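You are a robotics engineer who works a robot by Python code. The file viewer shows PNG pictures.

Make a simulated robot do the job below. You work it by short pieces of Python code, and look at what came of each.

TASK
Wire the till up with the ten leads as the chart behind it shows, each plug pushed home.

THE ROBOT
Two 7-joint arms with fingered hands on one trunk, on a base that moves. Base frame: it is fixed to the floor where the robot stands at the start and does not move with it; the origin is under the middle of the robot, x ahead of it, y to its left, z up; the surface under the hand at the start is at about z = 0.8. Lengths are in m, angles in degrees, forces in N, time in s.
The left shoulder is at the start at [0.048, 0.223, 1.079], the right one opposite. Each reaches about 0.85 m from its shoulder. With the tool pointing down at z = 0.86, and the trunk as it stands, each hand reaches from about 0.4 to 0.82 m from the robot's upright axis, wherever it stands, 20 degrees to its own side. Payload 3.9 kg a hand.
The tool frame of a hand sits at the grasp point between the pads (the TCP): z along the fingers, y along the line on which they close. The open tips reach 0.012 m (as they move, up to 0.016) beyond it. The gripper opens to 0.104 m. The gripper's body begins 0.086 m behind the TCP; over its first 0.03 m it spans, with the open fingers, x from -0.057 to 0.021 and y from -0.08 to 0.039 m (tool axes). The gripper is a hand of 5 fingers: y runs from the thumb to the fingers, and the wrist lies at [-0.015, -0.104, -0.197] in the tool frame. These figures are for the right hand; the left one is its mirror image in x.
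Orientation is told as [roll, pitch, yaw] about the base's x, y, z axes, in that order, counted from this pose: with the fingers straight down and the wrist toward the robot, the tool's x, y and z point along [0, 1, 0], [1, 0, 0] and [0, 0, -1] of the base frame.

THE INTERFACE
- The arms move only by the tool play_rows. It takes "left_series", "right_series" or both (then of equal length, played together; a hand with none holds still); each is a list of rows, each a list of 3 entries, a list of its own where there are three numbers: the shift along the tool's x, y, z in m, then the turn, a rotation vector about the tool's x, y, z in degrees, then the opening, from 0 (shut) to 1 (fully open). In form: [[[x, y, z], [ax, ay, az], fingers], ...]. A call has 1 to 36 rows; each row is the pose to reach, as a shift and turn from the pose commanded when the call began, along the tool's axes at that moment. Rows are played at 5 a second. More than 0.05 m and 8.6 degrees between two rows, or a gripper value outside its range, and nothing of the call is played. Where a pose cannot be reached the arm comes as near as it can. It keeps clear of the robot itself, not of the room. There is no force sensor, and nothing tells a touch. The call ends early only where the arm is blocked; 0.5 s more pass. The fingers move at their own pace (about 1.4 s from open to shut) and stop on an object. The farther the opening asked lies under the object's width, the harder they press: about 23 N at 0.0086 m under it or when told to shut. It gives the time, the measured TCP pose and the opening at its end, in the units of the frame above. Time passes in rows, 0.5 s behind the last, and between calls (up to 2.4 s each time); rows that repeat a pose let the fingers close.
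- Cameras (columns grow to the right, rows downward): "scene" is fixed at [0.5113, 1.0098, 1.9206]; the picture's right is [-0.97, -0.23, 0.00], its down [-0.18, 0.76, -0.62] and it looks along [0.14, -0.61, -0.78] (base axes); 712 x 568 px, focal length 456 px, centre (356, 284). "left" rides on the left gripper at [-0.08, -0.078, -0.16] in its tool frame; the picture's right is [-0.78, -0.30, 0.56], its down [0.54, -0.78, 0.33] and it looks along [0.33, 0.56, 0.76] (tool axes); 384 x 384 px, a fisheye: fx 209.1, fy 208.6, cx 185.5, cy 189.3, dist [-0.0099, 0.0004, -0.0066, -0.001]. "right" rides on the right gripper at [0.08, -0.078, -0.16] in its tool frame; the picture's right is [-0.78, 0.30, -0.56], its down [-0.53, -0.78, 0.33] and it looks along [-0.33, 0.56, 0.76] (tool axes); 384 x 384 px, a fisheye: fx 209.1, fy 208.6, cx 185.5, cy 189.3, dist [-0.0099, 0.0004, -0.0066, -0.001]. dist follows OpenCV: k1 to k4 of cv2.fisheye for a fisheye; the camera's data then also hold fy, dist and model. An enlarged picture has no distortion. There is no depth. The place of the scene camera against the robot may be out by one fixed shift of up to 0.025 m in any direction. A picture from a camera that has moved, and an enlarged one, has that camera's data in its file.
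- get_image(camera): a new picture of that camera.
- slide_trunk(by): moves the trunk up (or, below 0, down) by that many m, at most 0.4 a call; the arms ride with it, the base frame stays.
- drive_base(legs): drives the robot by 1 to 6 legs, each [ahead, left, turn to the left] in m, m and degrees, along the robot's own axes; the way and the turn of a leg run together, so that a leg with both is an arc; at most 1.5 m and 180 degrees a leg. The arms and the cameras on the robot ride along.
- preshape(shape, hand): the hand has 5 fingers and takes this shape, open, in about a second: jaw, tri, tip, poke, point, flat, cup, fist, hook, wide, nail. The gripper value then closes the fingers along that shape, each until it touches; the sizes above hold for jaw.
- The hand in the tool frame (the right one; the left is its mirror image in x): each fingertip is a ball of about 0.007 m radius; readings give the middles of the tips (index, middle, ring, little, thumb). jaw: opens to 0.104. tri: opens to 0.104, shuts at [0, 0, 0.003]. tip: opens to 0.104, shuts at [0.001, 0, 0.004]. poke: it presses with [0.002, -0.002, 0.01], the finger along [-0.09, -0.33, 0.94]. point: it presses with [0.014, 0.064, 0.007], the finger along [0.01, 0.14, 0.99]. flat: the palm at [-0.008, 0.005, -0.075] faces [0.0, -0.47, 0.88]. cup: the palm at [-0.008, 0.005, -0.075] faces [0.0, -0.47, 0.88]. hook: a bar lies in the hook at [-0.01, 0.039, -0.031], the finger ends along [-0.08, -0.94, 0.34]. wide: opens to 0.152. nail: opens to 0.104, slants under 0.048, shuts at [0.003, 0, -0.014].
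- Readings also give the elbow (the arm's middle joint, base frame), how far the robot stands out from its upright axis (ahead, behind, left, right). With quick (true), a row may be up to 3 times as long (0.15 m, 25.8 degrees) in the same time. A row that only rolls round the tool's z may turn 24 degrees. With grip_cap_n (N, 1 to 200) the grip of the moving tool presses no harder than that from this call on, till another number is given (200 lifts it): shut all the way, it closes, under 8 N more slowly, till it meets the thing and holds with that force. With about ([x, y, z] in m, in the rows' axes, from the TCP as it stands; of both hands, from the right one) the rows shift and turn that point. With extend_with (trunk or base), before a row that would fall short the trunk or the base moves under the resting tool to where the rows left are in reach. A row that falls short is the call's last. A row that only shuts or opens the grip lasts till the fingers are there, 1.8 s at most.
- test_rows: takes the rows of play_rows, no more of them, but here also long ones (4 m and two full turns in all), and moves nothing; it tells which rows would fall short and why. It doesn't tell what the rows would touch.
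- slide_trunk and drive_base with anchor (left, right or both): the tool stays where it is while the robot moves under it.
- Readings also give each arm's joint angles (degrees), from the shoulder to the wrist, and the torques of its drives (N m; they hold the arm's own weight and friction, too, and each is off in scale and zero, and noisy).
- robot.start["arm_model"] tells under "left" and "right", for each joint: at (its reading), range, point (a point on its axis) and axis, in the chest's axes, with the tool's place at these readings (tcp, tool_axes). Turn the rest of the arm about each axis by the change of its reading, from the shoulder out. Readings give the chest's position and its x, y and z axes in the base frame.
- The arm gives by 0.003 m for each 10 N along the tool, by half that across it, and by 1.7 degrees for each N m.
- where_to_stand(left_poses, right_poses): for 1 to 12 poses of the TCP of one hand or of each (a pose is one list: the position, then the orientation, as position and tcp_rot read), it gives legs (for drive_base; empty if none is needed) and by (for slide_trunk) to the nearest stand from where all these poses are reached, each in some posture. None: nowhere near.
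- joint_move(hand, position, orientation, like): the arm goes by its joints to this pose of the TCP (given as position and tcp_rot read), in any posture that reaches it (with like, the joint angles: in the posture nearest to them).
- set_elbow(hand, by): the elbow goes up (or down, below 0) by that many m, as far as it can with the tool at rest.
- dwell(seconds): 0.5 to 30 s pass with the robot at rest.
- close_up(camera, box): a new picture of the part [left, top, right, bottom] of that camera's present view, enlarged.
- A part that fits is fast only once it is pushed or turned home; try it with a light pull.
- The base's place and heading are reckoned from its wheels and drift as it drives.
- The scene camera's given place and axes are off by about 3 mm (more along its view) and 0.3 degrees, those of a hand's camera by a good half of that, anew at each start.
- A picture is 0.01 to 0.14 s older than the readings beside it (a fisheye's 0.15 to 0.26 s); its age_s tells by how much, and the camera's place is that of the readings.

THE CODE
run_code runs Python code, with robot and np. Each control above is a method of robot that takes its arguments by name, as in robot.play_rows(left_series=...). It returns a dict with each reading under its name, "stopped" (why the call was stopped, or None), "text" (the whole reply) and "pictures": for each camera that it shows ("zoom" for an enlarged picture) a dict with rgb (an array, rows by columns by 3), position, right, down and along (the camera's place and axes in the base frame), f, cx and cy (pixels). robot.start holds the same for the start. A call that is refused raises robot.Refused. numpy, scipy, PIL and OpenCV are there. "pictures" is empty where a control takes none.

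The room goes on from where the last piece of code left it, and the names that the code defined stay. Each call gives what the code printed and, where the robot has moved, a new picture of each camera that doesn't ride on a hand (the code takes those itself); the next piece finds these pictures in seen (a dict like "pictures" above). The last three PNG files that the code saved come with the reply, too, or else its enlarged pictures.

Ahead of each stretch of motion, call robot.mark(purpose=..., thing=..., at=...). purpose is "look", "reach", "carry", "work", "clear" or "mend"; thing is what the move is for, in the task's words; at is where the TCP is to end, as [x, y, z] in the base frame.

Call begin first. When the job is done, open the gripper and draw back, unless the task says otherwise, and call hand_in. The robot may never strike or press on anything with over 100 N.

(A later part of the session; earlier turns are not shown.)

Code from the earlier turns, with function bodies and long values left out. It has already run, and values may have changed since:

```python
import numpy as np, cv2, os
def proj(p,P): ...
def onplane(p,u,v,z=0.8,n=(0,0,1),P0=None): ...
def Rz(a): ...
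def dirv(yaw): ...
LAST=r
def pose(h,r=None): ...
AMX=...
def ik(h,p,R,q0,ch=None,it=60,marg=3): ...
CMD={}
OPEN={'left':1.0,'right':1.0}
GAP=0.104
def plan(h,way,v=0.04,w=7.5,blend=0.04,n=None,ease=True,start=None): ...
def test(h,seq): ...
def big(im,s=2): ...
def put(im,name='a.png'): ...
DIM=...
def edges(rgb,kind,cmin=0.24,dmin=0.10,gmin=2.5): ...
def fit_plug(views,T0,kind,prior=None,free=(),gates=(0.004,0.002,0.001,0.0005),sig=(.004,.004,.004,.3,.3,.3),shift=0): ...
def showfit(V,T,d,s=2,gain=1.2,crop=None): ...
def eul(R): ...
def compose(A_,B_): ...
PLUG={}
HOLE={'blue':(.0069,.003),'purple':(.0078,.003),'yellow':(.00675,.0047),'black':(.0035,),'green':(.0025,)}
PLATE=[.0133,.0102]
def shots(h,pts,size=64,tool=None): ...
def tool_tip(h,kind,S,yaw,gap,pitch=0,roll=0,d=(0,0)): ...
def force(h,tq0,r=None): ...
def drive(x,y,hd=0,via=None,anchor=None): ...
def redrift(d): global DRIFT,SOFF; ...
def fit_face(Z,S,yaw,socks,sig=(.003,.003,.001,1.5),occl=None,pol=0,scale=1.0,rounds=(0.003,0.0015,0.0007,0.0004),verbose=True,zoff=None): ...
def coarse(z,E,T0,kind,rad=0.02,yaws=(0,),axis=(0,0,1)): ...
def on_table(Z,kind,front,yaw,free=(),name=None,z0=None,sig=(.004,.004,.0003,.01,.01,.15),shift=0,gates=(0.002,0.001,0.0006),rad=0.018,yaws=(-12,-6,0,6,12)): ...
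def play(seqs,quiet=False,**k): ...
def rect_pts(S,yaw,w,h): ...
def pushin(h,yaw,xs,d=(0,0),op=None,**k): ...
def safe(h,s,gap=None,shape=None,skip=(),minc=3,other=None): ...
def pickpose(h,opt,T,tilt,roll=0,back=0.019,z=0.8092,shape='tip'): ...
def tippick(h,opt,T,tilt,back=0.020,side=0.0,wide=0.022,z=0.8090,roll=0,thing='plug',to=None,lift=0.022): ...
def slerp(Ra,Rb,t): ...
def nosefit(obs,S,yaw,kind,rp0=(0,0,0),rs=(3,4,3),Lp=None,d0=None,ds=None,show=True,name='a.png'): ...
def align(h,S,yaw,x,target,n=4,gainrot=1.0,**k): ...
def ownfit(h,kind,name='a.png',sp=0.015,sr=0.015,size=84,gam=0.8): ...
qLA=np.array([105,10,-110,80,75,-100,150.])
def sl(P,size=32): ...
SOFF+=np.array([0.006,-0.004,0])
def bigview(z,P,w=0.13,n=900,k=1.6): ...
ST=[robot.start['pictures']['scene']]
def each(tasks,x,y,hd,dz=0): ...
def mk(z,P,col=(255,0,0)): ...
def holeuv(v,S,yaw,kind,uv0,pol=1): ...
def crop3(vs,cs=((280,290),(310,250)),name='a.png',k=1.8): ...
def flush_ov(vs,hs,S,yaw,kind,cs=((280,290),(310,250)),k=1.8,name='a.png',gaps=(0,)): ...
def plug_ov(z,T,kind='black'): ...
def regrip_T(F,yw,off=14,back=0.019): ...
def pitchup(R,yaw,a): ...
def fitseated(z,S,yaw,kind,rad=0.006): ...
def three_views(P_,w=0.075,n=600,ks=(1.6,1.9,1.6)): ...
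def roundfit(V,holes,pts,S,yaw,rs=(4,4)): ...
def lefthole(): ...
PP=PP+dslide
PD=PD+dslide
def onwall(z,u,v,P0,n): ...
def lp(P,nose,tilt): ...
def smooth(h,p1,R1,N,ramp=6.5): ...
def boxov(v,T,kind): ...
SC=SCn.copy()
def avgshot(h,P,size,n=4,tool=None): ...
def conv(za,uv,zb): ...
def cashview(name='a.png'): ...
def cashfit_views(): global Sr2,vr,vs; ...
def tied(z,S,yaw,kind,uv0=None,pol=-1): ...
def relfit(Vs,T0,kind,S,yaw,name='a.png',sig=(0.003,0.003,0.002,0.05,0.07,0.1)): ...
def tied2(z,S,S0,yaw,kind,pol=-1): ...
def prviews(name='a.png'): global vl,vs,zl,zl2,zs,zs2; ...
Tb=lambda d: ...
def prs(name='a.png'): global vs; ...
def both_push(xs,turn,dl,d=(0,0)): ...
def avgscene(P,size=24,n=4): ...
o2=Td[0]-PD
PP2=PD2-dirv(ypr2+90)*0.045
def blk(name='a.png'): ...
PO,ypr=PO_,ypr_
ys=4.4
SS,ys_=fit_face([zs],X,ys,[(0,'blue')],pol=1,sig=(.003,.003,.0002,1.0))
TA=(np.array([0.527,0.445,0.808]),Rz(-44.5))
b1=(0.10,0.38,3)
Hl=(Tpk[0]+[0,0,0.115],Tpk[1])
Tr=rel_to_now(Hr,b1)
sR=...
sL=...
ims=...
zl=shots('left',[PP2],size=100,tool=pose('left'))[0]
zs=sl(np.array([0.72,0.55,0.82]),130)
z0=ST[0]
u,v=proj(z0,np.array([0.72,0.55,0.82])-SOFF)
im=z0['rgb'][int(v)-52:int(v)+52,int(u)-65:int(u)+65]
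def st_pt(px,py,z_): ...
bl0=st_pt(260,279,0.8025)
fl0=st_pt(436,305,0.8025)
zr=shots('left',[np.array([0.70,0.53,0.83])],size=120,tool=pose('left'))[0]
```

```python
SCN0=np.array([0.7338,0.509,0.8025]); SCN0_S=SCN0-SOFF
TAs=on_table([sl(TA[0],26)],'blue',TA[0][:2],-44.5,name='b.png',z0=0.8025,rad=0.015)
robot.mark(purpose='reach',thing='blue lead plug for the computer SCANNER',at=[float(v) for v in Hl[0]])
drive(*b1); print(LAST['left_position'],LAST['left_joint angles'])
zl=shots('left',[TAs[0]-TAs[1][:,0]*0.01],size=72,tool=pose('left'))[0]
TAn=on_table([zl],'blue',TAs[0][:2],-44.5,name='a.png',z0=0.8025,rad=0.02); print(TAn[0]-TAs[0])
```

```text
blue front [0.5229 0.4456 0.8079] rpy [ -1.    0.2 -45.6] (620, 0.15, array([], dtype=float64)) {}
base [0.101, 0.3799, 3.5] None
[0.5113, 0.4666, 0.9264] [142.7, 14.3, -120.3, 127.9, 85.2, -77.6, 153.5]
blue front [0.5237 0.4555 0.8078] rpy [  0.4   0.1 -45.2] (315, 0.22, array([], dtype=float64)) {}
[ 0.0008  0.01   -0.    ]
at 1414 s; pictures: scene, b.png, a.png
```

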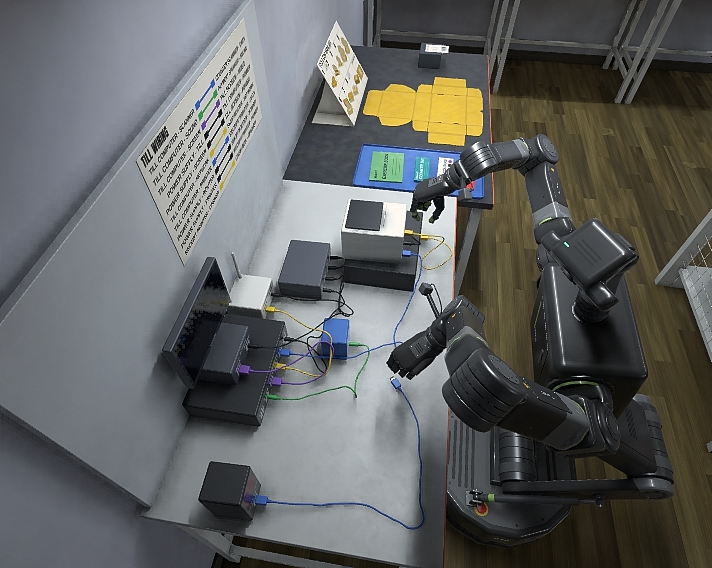

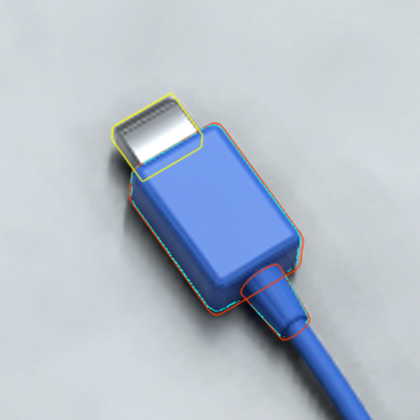

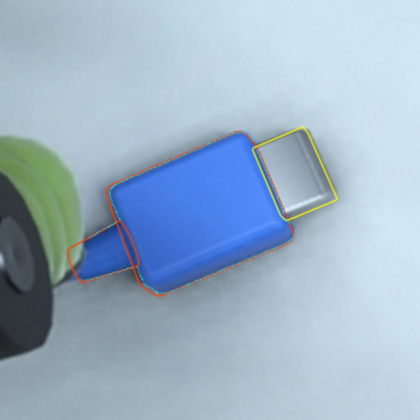

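```python
d_=(TAn[0]-TAs[0])[:2]; redrift(d_)
for v_ in (PO,PD,PP,SC,SS,SCN0): v_[:2]+=d_
Tpk=pickpose('left','A',TAn,13,back=0.018,z=0.809)
s=plan('left',[(Tpk[0]+[0,0,0.025],Tpk[1],0.028/GAP)],v=0.03)
if safe('left',s):
    robot.mark(purpose='reach',thing='blue lead plug for the computer SCANNER',at=[float(v) for v in Tpk[0]])
    play({'left':s},quiet=True)
    zl=shots('left',[TAn[0]-TAn[1][:,0]*0.01],size=84,tool=CMD['left'])[0]
    TAm=on_table([zl],'blue',TAn[0][:2],-45,name='a.png',z0=0.8025,rad=0.006)
    print('lag',pose('left')[0]-CMD['left'][0],LAST['left_finger_gap'],LAST['left_fingertips'],LAST['left_joint angles'])
```

```text
drift now [-0.024   0.0032  0.    ]
left 6 rows; clear (26.6, 'table', 'index', 5) q [ 132.    9. -129.  130.   69.  -75.  166.] OK
blue front [0.5236 0.4548 0.8078] rpy [  0.2   0.  -45.3] (368, 0.19, array([], dtype=float64)) {}
lag [ 0.0013 -0.0025  0.0009] 0.0275 [[-0.0009, 0.0202, 0.0044], [0.0085, -0.0039, -0.0474], [0.0255, -0.0062, -0.0555], [0.0369, -0.0082, -0.0624], [-0.0001, -0.0217, 0.0028]] [123.2, 14.8, -121.2, 129.1, 66.8, -84.9, 161.6]
at 1416 s; pictures: scene, a.png
```

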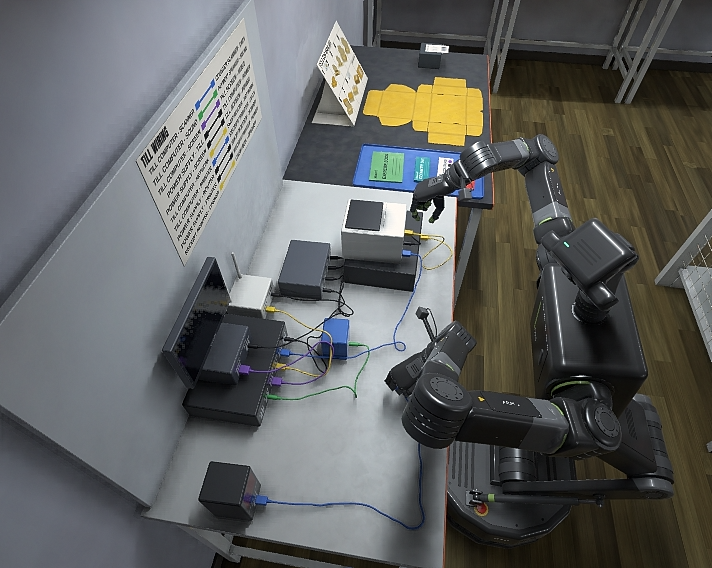

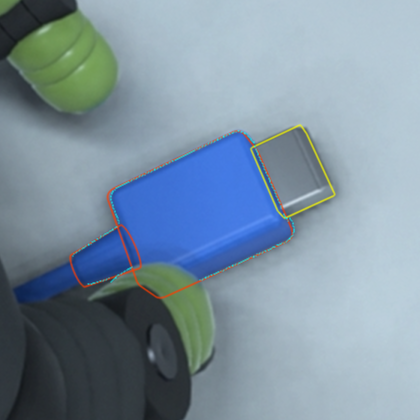

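```python
Tgo=(SS-dirv(ys)*0.03,None)
tippick('left','A',TAm,13,back=0.018,wide=0.028,thing='blue lead plug for the computer SCANNER',to=Tgo[0],z=0.8088)
T=ownfit('left','blue',name='a.png'); print(LAST['left_joint angles'],pose('left')[0]-CMD['left'][0])
zr=shots('right',[T[0]],size=36,tool=pose('right'))[0]; put(zr['rgb'],'b.png')
```

```text
down: force [-1.3 -0.3  0.7] tips z [0.8081 0.8097] lag [-0.6 -1.5  0.2]
gap 0.0141 [-0.0015, 0.0135, 0.0036] [0.0, -0.0155, 0.0014]
blue front [0.5223 0.4534 0.8276] rpy [  0.2   0.  -48.1] (378, 0.22) pinch in plug frame [-18.1   0.    4.2]
[117.4, 18.0, -115.8, 129.5, 63.8, -91.3, 158.6] [ 0.0006 -0.0001  0.0004]
at 1419 s; pictures: scene, a.png, b.png
```

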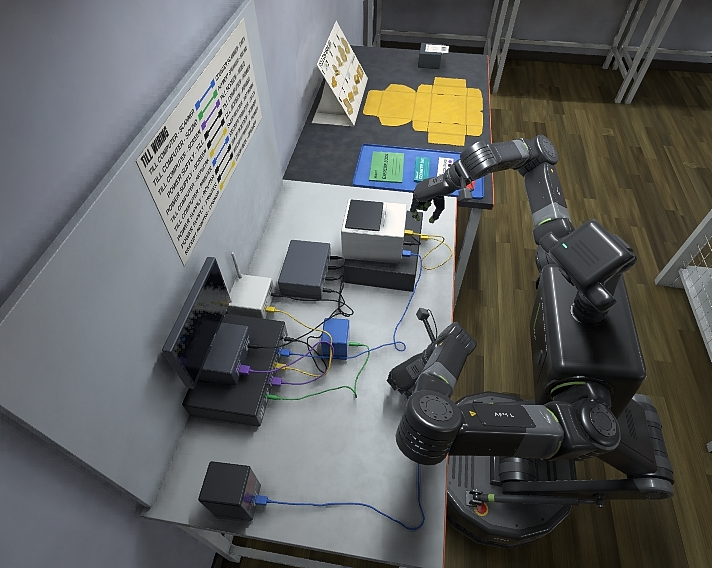

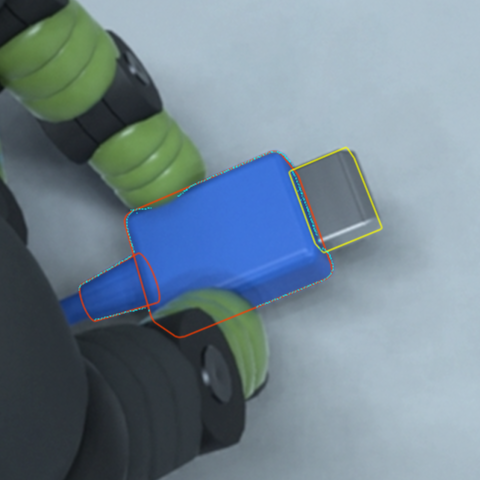

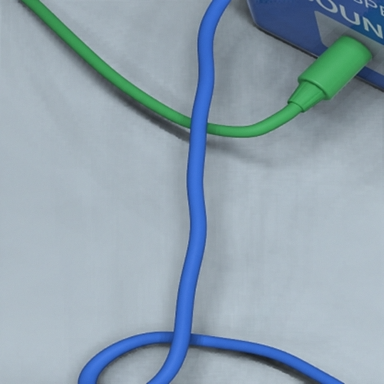

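```python
ys=4.5; Tg=tool_tip('left','blue',SS,ys,0.035); R0_=CMD['left'][1]; print(Tg[0],SS)
sL=plan('left',[((0.55,0.54,0.895),slerp(R0_,Tg[1],0.25),0.0,0.05),((0.68,0.63,0.885),slerp(R0_,Tg[1],0.8),0.0,0.05),(Tg[0]+[-0.015,0.0,0.012],Tg[1],0.0,0.012),(Tg[0],Tg[1],0.0)],v=0.028,w=6)
safe('left',sL,gap=0.015)
q=np.array(LAST['left_joint angles'])
for p_,R_,o_2 in sL[::3]:
    q,e,pts=ik('left',p_,R_,q); print(np.round(p_,3),np.round(q),round(e,4))
```

```text
[0.7638 0.6242 0.8321] [0.8271 0.6282 0.8257]
left 15 rows; clear (21.4, 'table', 'index', 14) q [ 106.    9. -118.   50.   78.  -91.  139.] OK
[0.514 0.476 0.841] [ 118.   20. -116.  129.   64.  -91.  158.] 0.0
[0.547 0.529 0.882] [ 124.   28. -115.  125.   71.  -93.  153.] 0.0001
[0.608 0.58  0.891] [ 123.   30. -117.  110.   74.  -93.  150.] 0.0
[0.677 0.622 0.881] [ 118.   25. -118.   89.   77.  -94.  147.] 0.0
[0.745 0.625 0.846] [ 109.   13. -118.   59.   79.  -93.  142.] 0.0001
at 1419 s; pictures: scene
```

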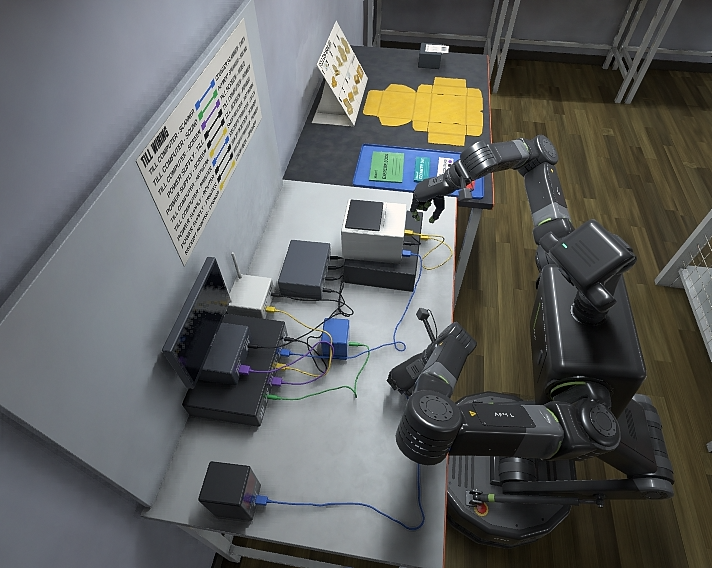

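```python
play({'left':sL},quiet=True); print(LAST['stopped'],LAST['left_finger_gap'],LAST['left_fingertips'][0],LAST['left_fingertips'][4],pose('left')[0]-CMD['left'][0])
T=ownfit('left','blue',name='b.png')
P_=SS-dirv(ys)*0.03
zs=sl(P_,36); zl=shots('left',[P_],size=128,tool=CMD['left'])[0]
vs,vl=[bigview(z_,P_+dirv(ys)*0.005,0.09,800,k) for z_,k in zip((zs,zl),(1.9,1.7))]
put(np.hstack([vs['rgb'],vl['rgb']]),'a.png')
```

```text
None 0.0129 [-0.0015, 0.0121, 0.0043] [-0.0011, -0.0149, 0.0024] [-0.0004 -0.0008 -0.0013]
blue front [0.7834 0.6257 0.8253] rpy [0.  0.  7.2] (353, 0.19) pinch in plug frame [-17.7  -0.5   3.9]
at 1423 s; pictures: scene, b.png, a.png
```

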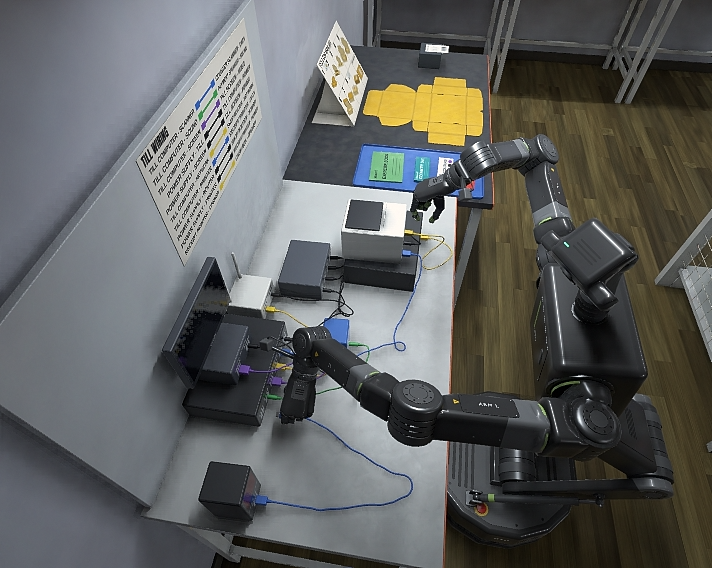

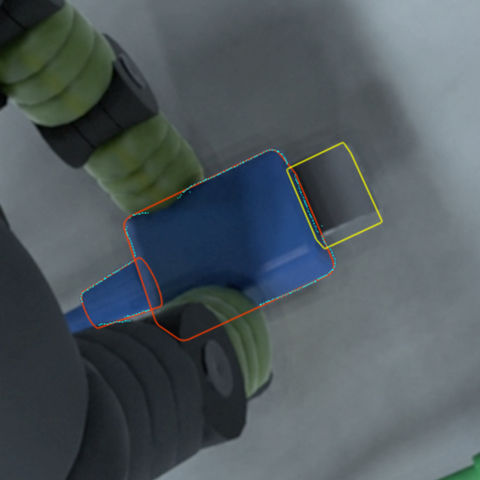

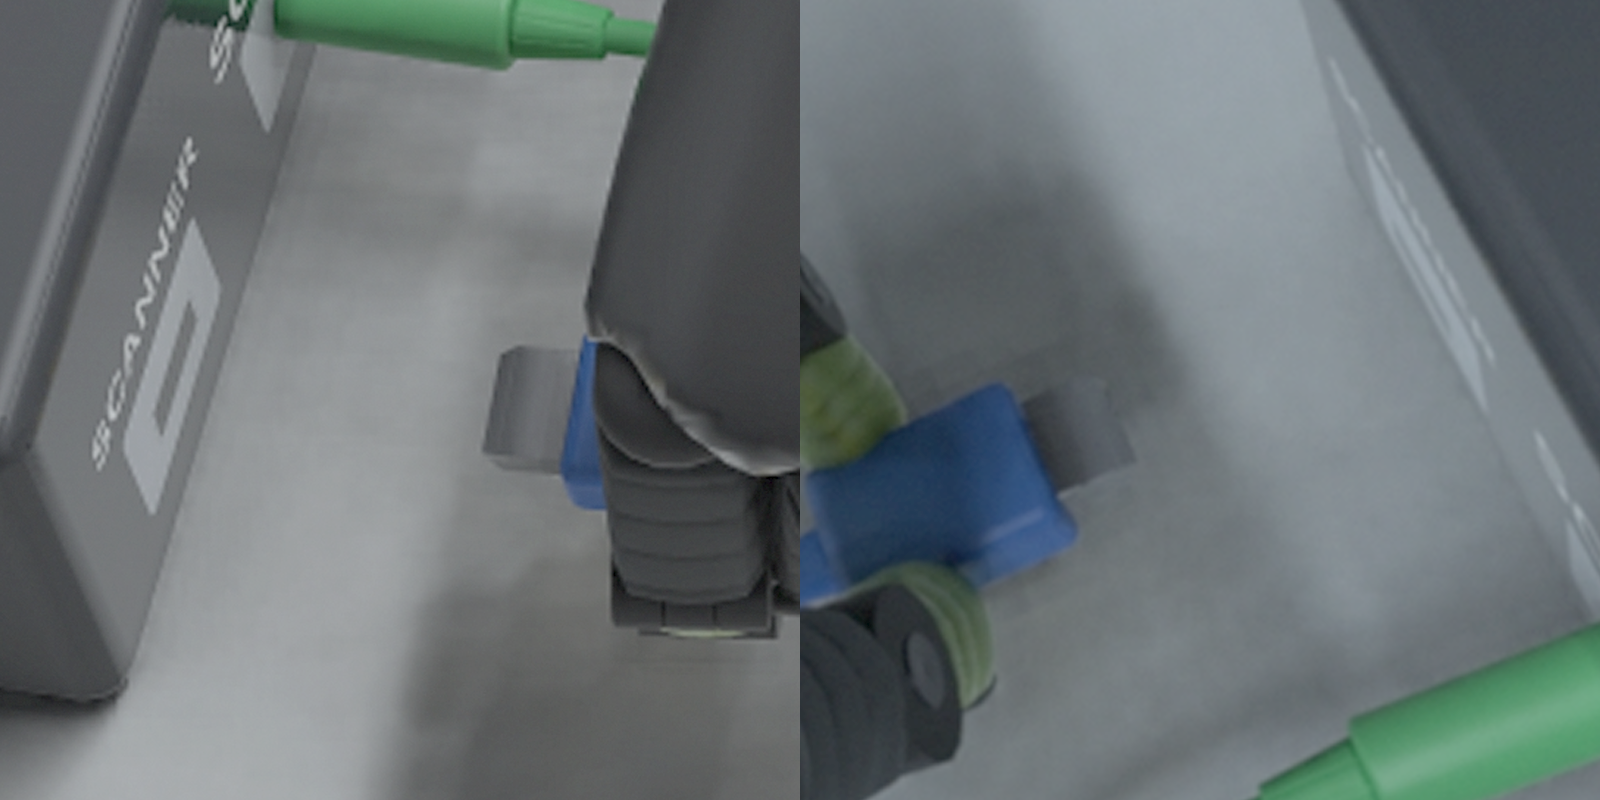

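```python
Sf,_=fit_face([vs],onplane(vs,173,375,SS[2]),ys,[(0,'blue')],pol=1,sig=(.003,.003,.0002,0.3)); hs_=proj(vs,Sf); print(hs_,proj(vs,SS),proj(vl,SS))
zs=avgscene(P_,24); zl=avgshot('left',T[0],64,5,tool=CMD['left']); zl['rgb']=zl['rgb'].astype(np.uint8)
Pn=T[0]+T[1][:,0]*0.003
ws=bigview(zs,Pn+[0,0,0.0],0.03,750,1.9); wl=bigview(zl,Pn,0.03,750,1.9)
def stretch(im,lo=2,hi=98):
    g_=im.astype(float); a,b=np.percentile(g_.mean(2),[lo,hi]); return np.clip((g_-a)/(b-a)*255,0,255).astype(np.uint8)
put(np.hstack([stretch(ws['rgb']),stretch(wl['rgb'])]),'a.png')
```

```text
face [0.8271 0.6283 0.8257] yaw 4.5 moved mm [ 0.4 -0.8 -0. ] n 220 rms 0.11
[172.3821 366.8416] [172.5005 366.2749] [618.6545 308.7769]
at 1423 s; pictures: a.png
```

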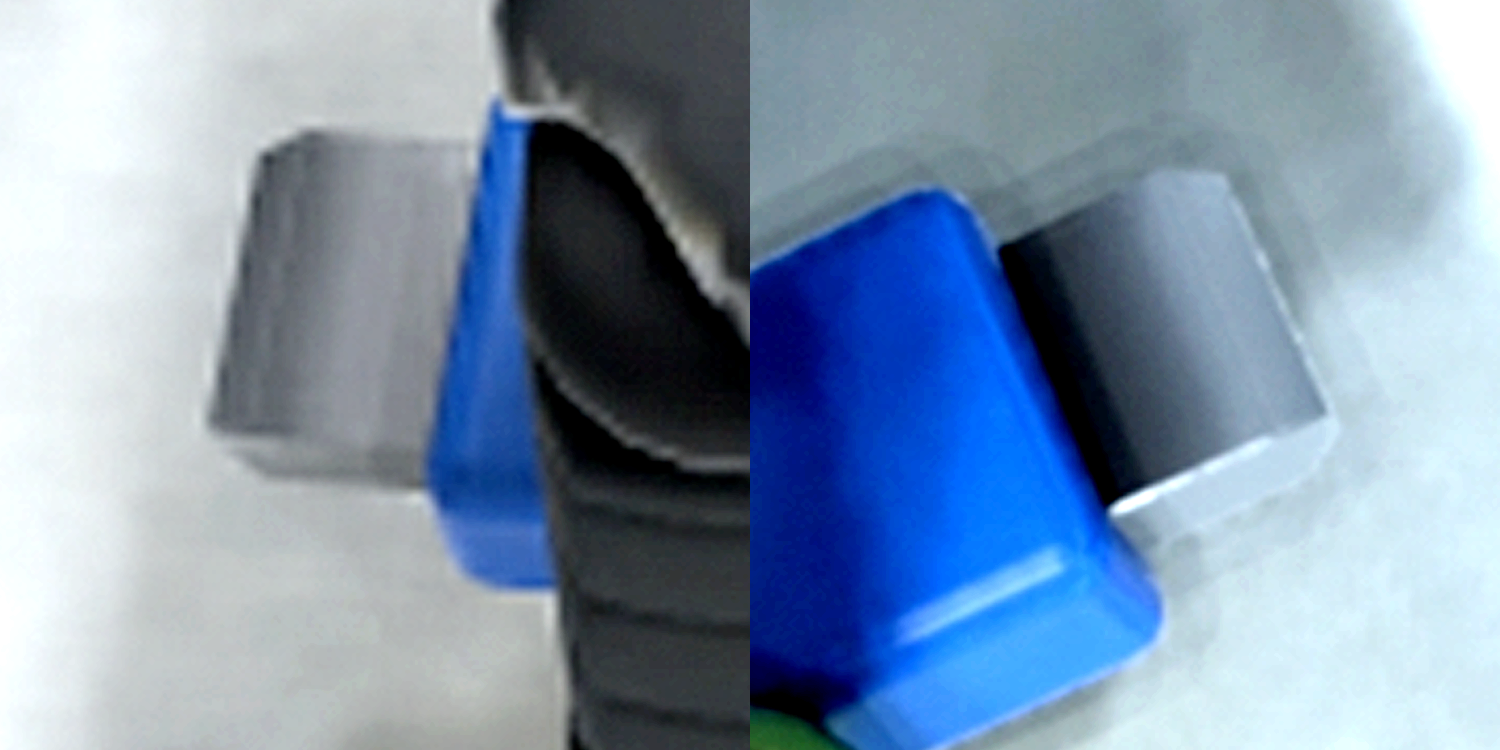

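```python
g_=vl['rgb'].mean(2); im=np.clip((g_-100)*4,0,255).astype(np.uint8)[100:500,450:750]; im=big(np.dstack([im]*3),2).copy()
Xh=onplane(vl,626.5,280,SS[2]); print(Xh-SS)
for wh in (PLATE,HOLE['blue']): cv2.polylines(im,[np.round(((proj(vl,rect_pts(Xh,ys,*wh))-[450,100])*2+0.5)*8).astype(np.int32)],True,(0,255,0),1,cv2.LINE_AA,3)
put(im,'b.png')
wl2=dict(wl); wl2['position']=np.array(wl['position'])+(SS-Xh); ws2=dict(ws); ws2['position']=np.array(ws['position'])+(SS-Sf)
obs=[(ws2,proj(ws2,SS),[((1,-1,1),(308,130)),((1,1,1),(255,432)),((1,1,-1),(267,475)),((0,-1,1),(480,142)),((0,1,-1),(440,489))]),
     (wl2,proj(wl2,SS),[((0,1,1),(250,248)),((1,1,1),(408,172)),((0,-1,1),(358,512)),((1,-1,1),(520,438)),((1,-1,-1),(545,483))])]
x=nosefit(obs,SS,ys,'blue')
```

```text
[0.0019 0.0028 0.    ]
prism front (in,left,up) mm [-37.7  -1.3   0.5] rpy [-2.3 -0.5  1.8] +- [0.  0.  0.1 0.7 0.7 0.2] dims [6.6 6.1 2.1] rms px 13.2
at 1423 s; pictures: b.png, a.png
```

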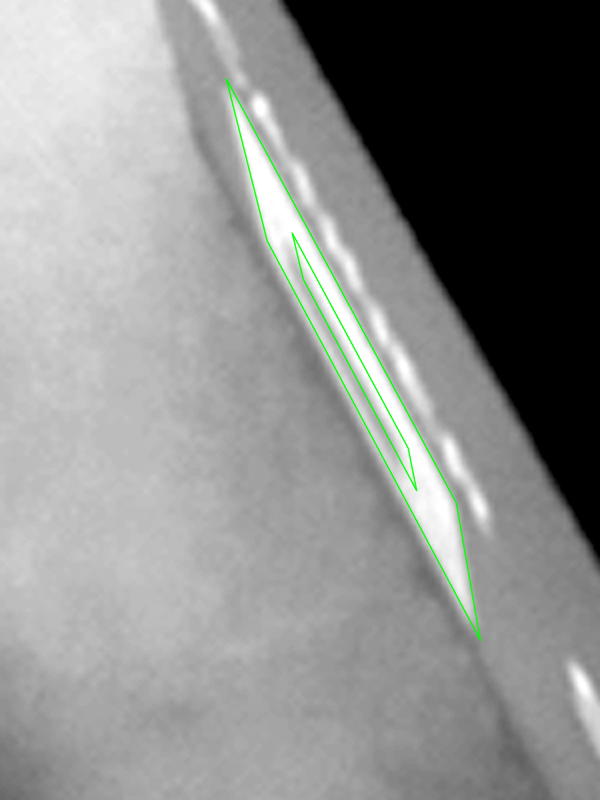

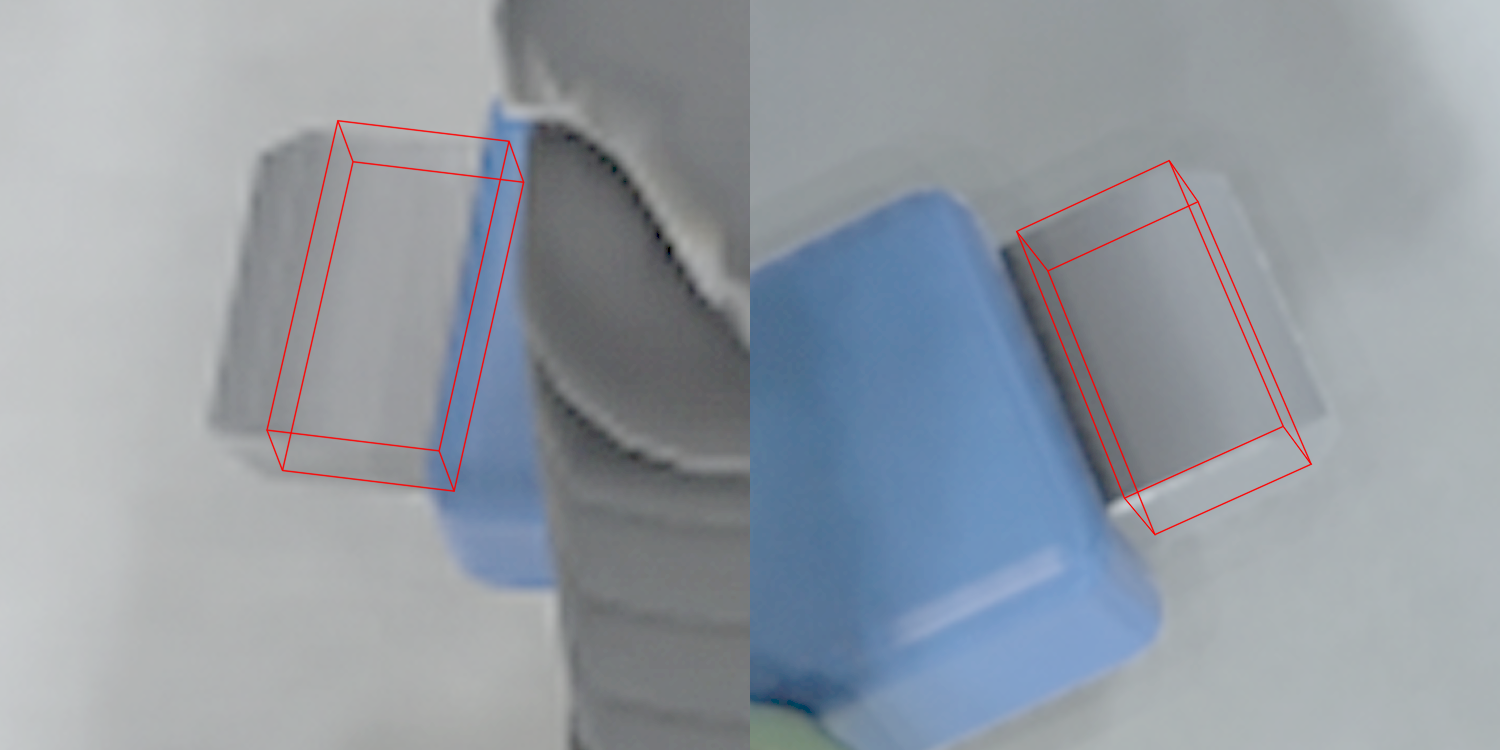

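```python
robot.mark(purpose='work',thing='blue lead plug into the computer SCANNER',at=[float(v) for v in tool_tip('left','blue',SS,ys,-0.009)[0]])
zlG=shots('left',[SS-dirv(ys+90)*0.03-dirv(ys)*0.015],size=100,tool=CMD['left'])[0]   # green plug as a reference, tied to the hole
zlG['position']=np.array(zlG['position'])+(SS-Xh)
Tgr,img=fitseated(zlG,SS-dirv(ys+90)*0.045,ys,'green'); print('green in tied own view',Rz(-ys)@(Tgr[0]-SS)*1000,eul(Tgr[1]))
align('left',SS,ys,x,(-5.2,0,0),n=5,gainrot=0.8,quiet=True); print(pose('left')[0]-CMD['left'][0],LAST['left_joint angles'])
def ssviews(name='a.png'):
    global ws,wl,zl
    Pn=SS-dirv(ys)*0.005
    ws=bigview(avgscene(Pn,24),Pn,0.04,750,1.9); zl=shots('left',[Pn-dirv(ys+90)*0.015-dirv(ys)*0.012],size=128,tool=CMD['left'])[0]; wl=bigview(zl,Pn-dirv(ys)*0.008-dirv(ys+90)*0.018,0.085,750,1.9)
    put(np.hstack([stretch(ws['rgb'],1,99.5),stretch(wl['rgb'],1,99.5)]),name)
ssviews()
```

```text
green in tied own view [ -0.0527 -44.3571   0.008 ] [0.1 0.2 5. ]
[ 0.     -0.0021 -0.0013] [100.7, 1.3, -117.2, 31.4, 75.5, -89.4, 127.7]
at 1425 s; pictures: scene, a.png
```

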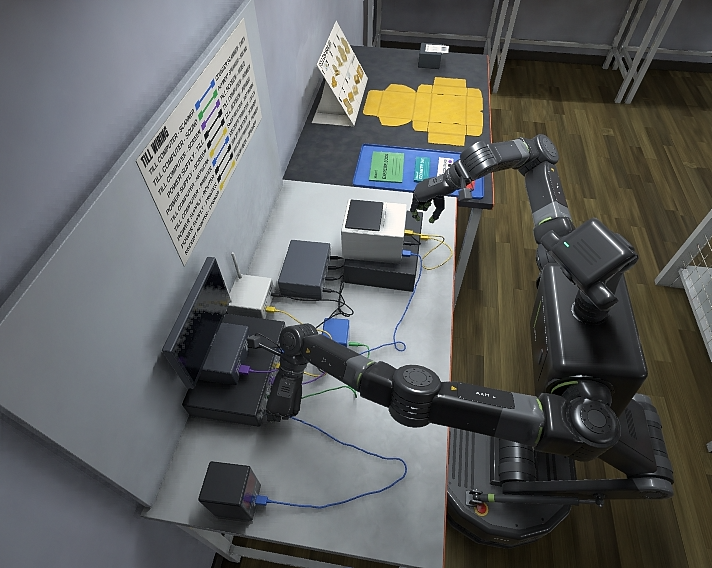

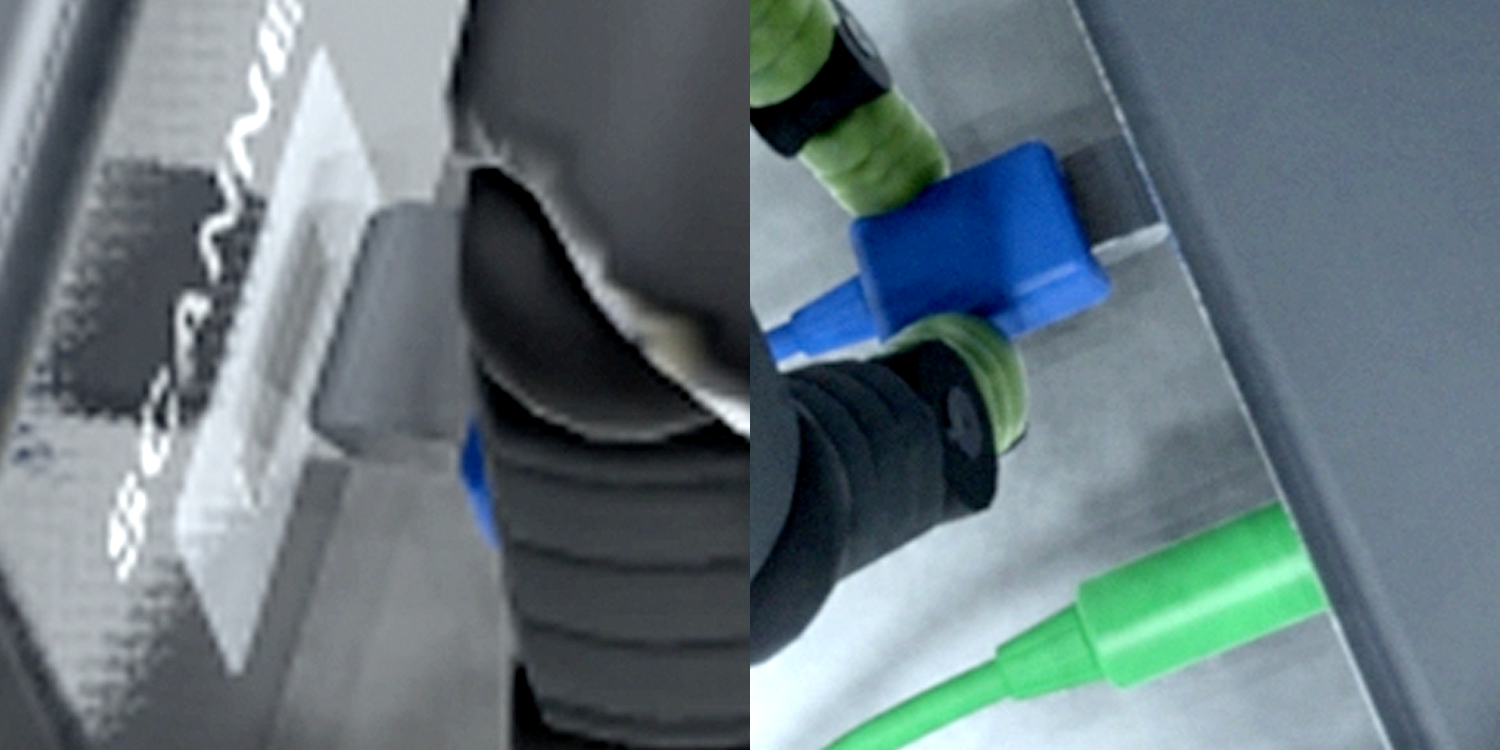

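```python
def ssfit(sc_pts):
    global x
    Tg2,img=fitseated(zl,Tgr[0]+(Xh-SS),ys,'green'); zl2=dict(zl); zl2['position']=np.array(zl['position'])+(Tgr[0]-Tg2[0]); print('tie',(Tg2[0]-Tgr[0])*1000)
    Tb_=compose(CMD['left'],PLUG['left']); V=[(zl2,edges(zl2['rgb'],'blue'))]
    T0=coarse(*V[0],(Tb_[0]+Tgr[0]-Tg2[0],Tb_[1]),'blue',0.004,(-4,0,4))
    T,d,V,q=fit_plug(V,T0,'blue',sig=(0.002,0.002,0.0001,0.01,0.01,0.1),free=(),shift=0,gates=(0.002,0.001,0.0006)); D=DIM['blue']
    keys=[(0,1,1),(1,1,1),(0,-1,1),(1,-1,1),(1,-1,-1)]
    L=[(k,proj(zl2,T[0]+T[1]@np.array([k[0]*0.0068,k[1]*D['wn'],k[2]*D['hn']]))*1.0) for k in keys]
    wz=bigview(zl2,SS,0.04,750,1.9); L=[(k,proj(wz,T[0]+T[1]@np.array([k[0]*0.0068,k[1]*D['wn'],k[2]*D['hn']]))) for k in keys]
    print('own only',np.round(Rz(-ys)@(T[0]+T[1][:,0]*0.0068-SS)*1000,1),eul(T[1])-[0,0,ys])
    x=nosefit([(ws,proj(ws,Sf),sc_pts),(wz,proj(wz,SS),L)],SS,ys,'blue',name='a.png'); put(np.hstack([img,showfit(V,T,d,crop=420)]),'b.png')
ssfit([((1,-1,1),(403,203)),((1,1,1),(351,428)),((1,1,-1),(360,460))])
```

```text
tie [-2.6307  2.3411 -0.0149]
own only [-2.3 -1.1 -0.8] [ 1.9  0.2 -1.1]
prism front (in,left,up) mm [-3.6 -1.9  0.1] rpy [-1.5  5.   2.6] +- [0.  0.  0.1 0.9 1.1 0.4] dims [5.5 5.9 2.2] rms px 14.1
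at 1425 s; pictures: a.png, b.png
```

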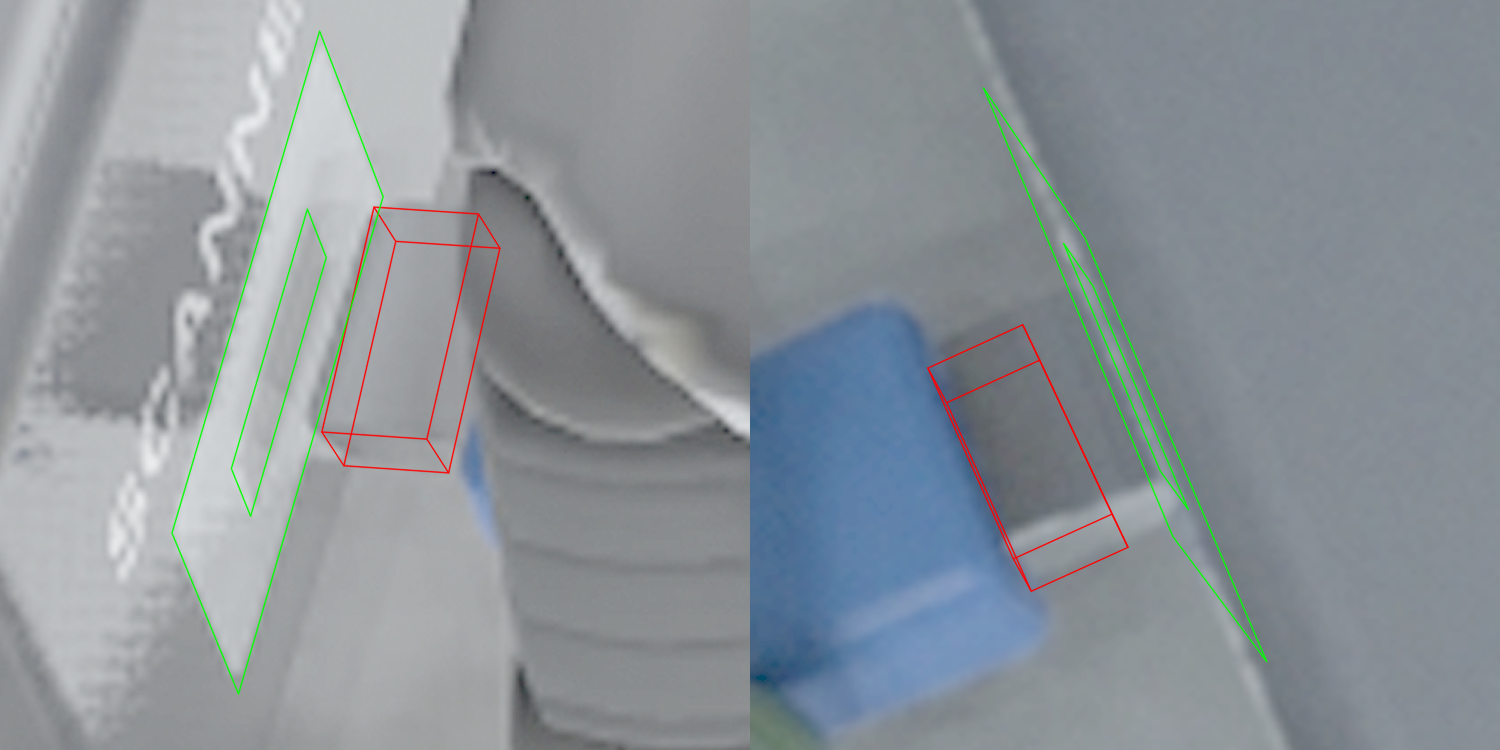

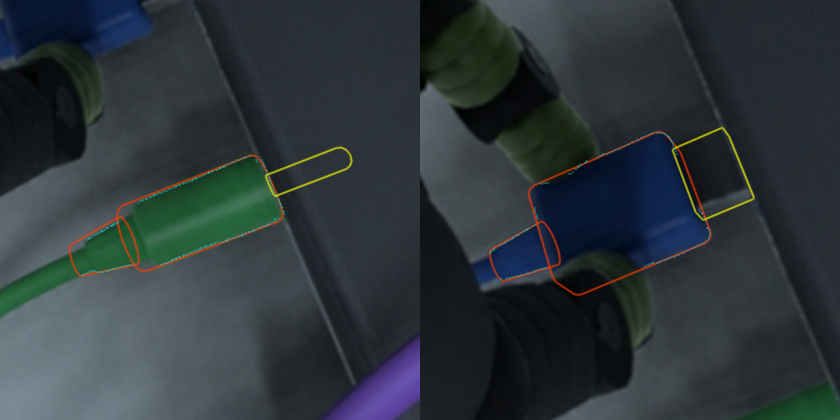

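```python
tqA=np.array(LAST['left_joint torques'])
pushin('left',ys,[0.0005,0.0012,0.002],d=(0.0019,-0.0005))
ssviews(); im=stretch(ws['rgb'],1,99.5).copy()
D=DIM['blue']
for e in (-0.003,):
    cv2.polylines(im,[np.round(proj(ws,rect_pts(Sf+dirv(ys)*e,ys,D['wn'],D['hn']))*8).astype(np.int32)],True,(255,0,0),1,cv2.LINE_AA,3)
cv2.polylines(im,[np.round(proj(ws,rect_pts(Sf,ys,*HOLE['blue']))*8).astype(np.int32)],True,(0,255,0),1,cv2.LINE_AA,3)
put(np.hstack([im,stretch(wl['rgb'],1,99.5)]),'a.png')
```

```text
force [ 0.7 -0.1 -0.6] moved mm [1.2 4.  1.4] lag mm [-0.9  0.   0.6] tips [-0.0004, 0.013, 0.0042] [0.0003, -0.0142, 0.0022]
at 1426 s; pictures: scene, a.png
```

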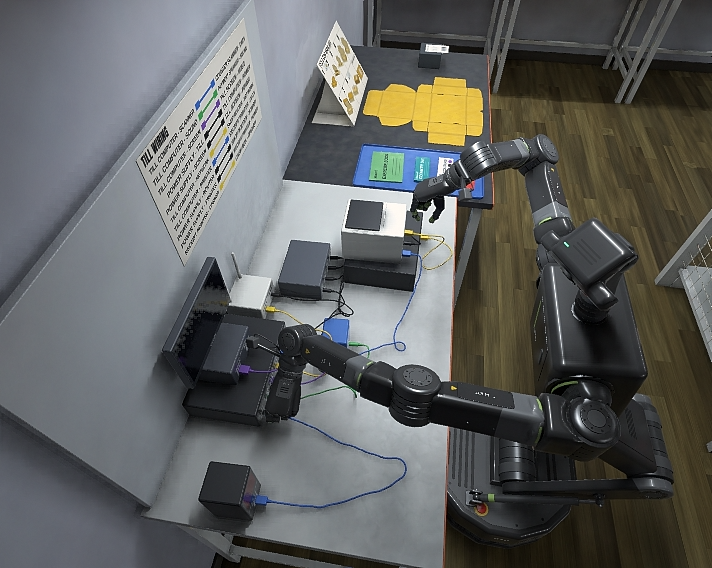

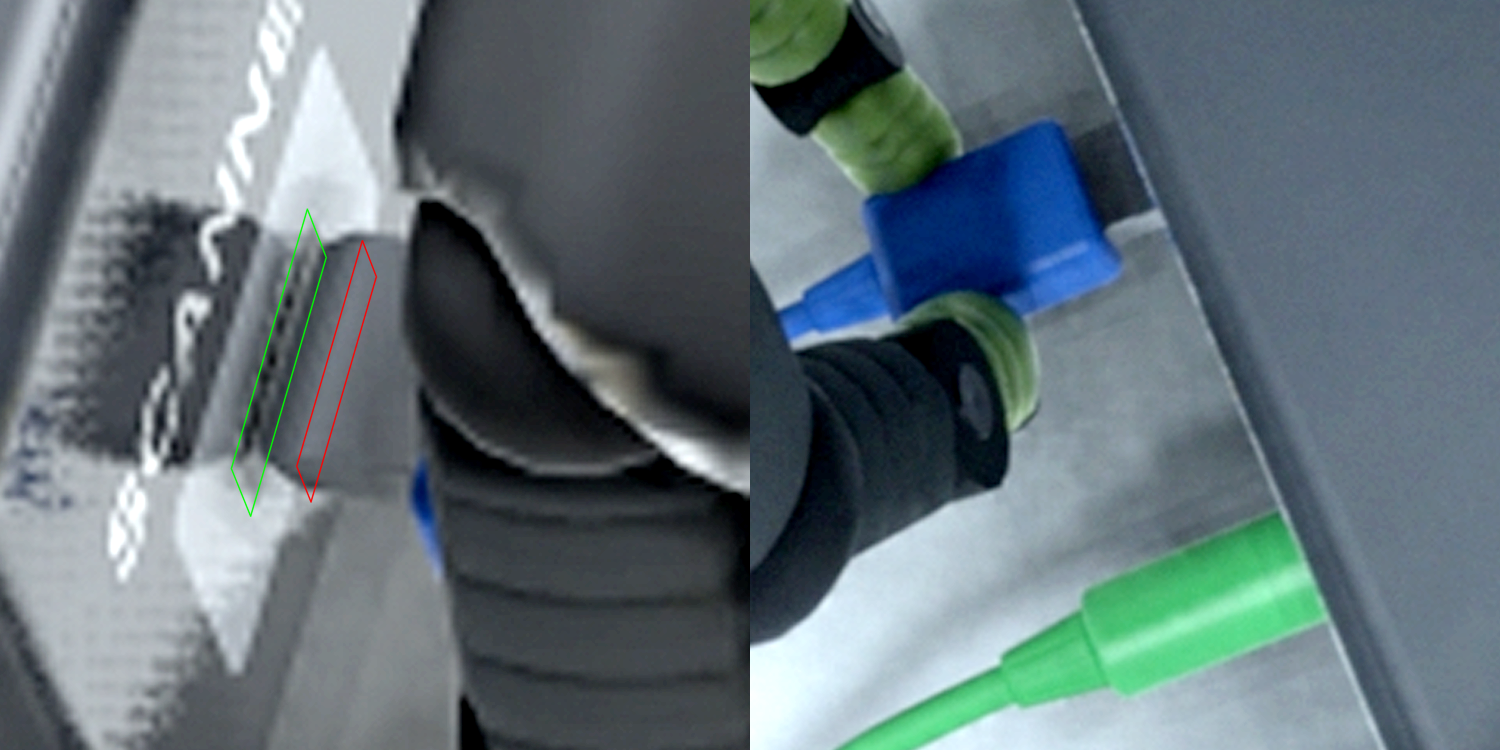

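```python
pushin('left',ys,[0.002,0.004,0.006,0.007],d=(0.0002,0.0))
print('total',np.round(Rz(-ys)@force('left',tqA),1),LAST['left_joint angles'])
ssviews()
```

```text
force [ 5.6 -0.3 -0.6] moved mm [4.7 0.5 0.2] lag mm [-3.3  0.3  0.8] tips [-0.0004, 0.013, 0.0042] [0.0027, -0.0137, 0.0014]
total [ 6.2 -0.4 -1.1] [98.9, -1.7, -116.9, 23.1, 75.3, -88.4, 123.0]
at 1427 s; pictures: scene, a.png
```

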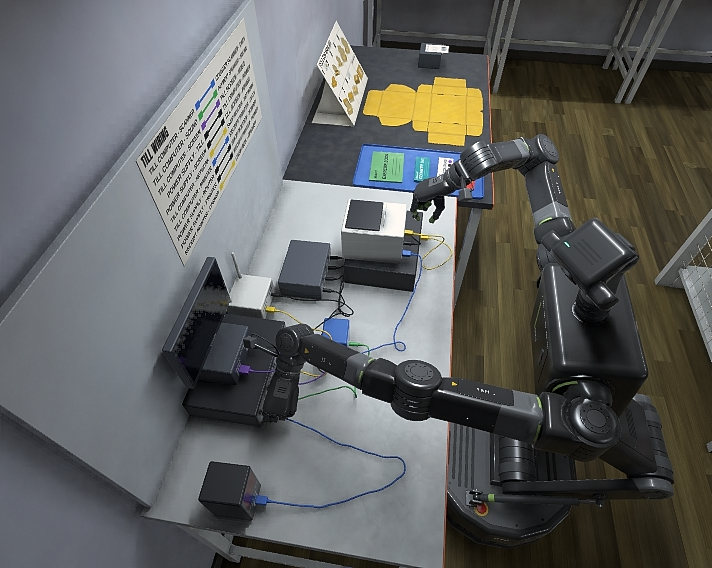

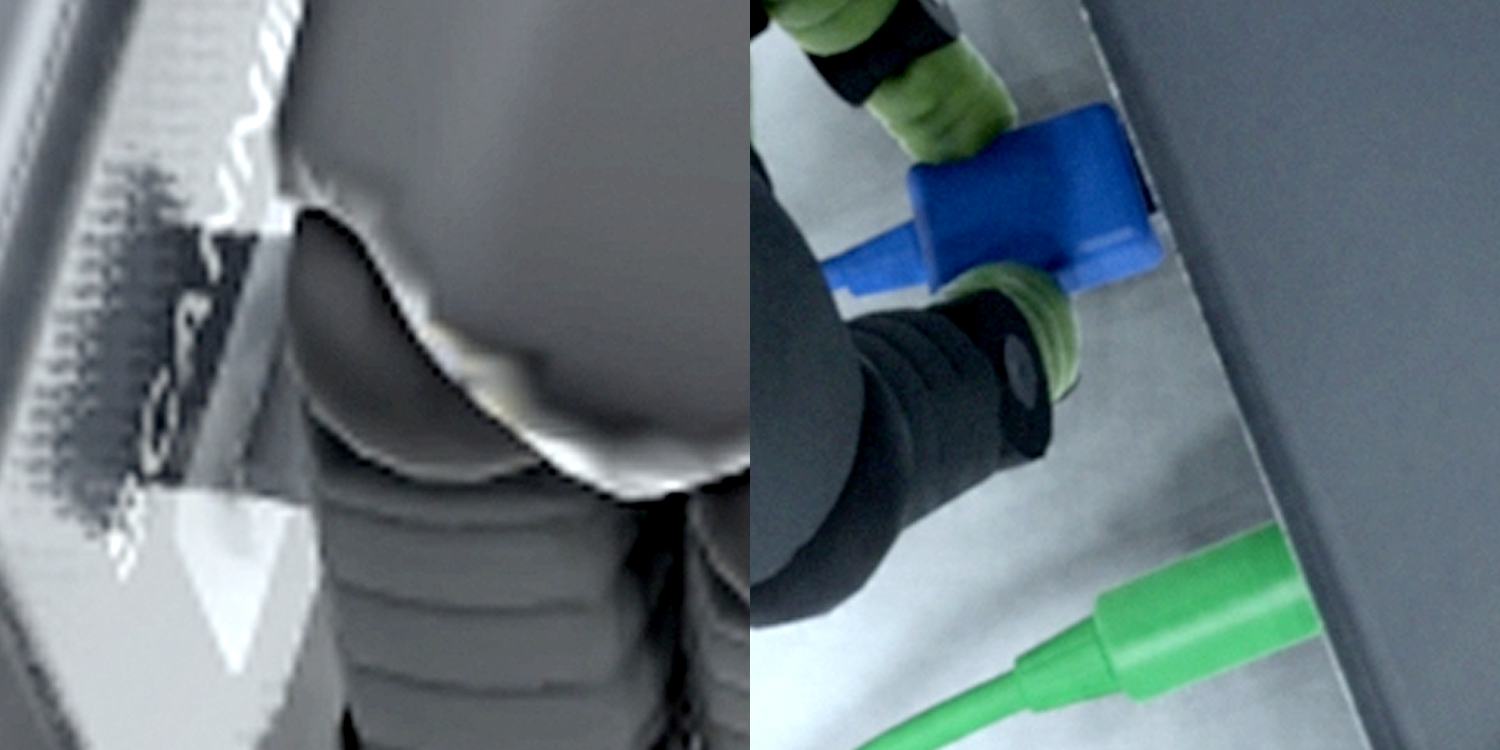

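```python
def seq_pt(h,S,yaw,xs,turn,d=(0,0)):
    p0=pose(h)[0].copy(); p,R=CMD[h]; Q=Rz(yaw); s=[]
    for i,x_ in enumerate(xs):
        D=Rz(turn*(i+1)/len(xs)); s.append((p+(S+D@(p0-S)-p0)+Q@np.array([x_,d[0],d[1]]),D@R,OPEN[h]))
    return s
print(AMX['left']['rng'])
for xs,tn in (([0.002,0.004],4),([0.002,0.004,0.006,0.008],5),([0.003,0.006,0.009,0.012],7)):
    s=seq_pt('left',SS,ys,xs,tn); print(test('left',s)[:200]); print(np.round(ik('left',s[-1][0],s[-1][1],np.array(LAST['left_joint angles']))[0]))
for b in [(0.10,0.38,3.5),(0.14,0.38,3.5),(0.16,0.38,3.5),(0.10,0.38,-3)]: each([('left',s[-1][:2],'tip',qLA)],*b)
for dz in (-0.06,-0.03): each([('left',s[-1][:2],'tip',qLA)],0.101,0.38,3.5,dz)
```

```text
[[ -66.  170.]
 [ -23.  147.]
 [-147.  147.]
 [   2.  144.]
 [-164.  164.]
 [-115.  115.]
 [-172.  172.]]
left hand would fall short: row 2 (row 2: the arm is stretched; short by 0.004 m and 2.0 degrees; the last pose is in reach with the trunk moved by -0.15 m; with extend_with the robot looks for a plac
[  94.  -11. -117.    5.   76.  -88.  115.]
left hand would fall short: row 3, 4 (row 3: the arm is stretched; short by 0.005 m and 2.0 degrees; the last pose is in reach with the trunk moved by -0.15 m; with extend_with the robot looks for a p
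[  95.   -9. -117.    5.   77.  -89.  118.]
left hand would fall short: row 2, 3, 4 (row 2: joint 4 at its end (1 is at the shoulder); short by 0.005 m and 2.0 degrees; the last pose is in reach with the trunk moved by -0.05 m; with extend_with
[  95.  -10. -117.    5.   77.  -90.  119.]
(0.1, 0.38, 3.5) [None]
(0.14, 0.38, 3.5) [(23, 32, 133)]
(0.16, 0.38, 3.5) [(22, 45, 140)]
(0.1, 0.38, -3) [(11, 12, 123)]
(0.101, 0.38, 3.5) [None]
(0.101, 0.38, 3.5) [None]
at 1427 s; pictures: scene
```

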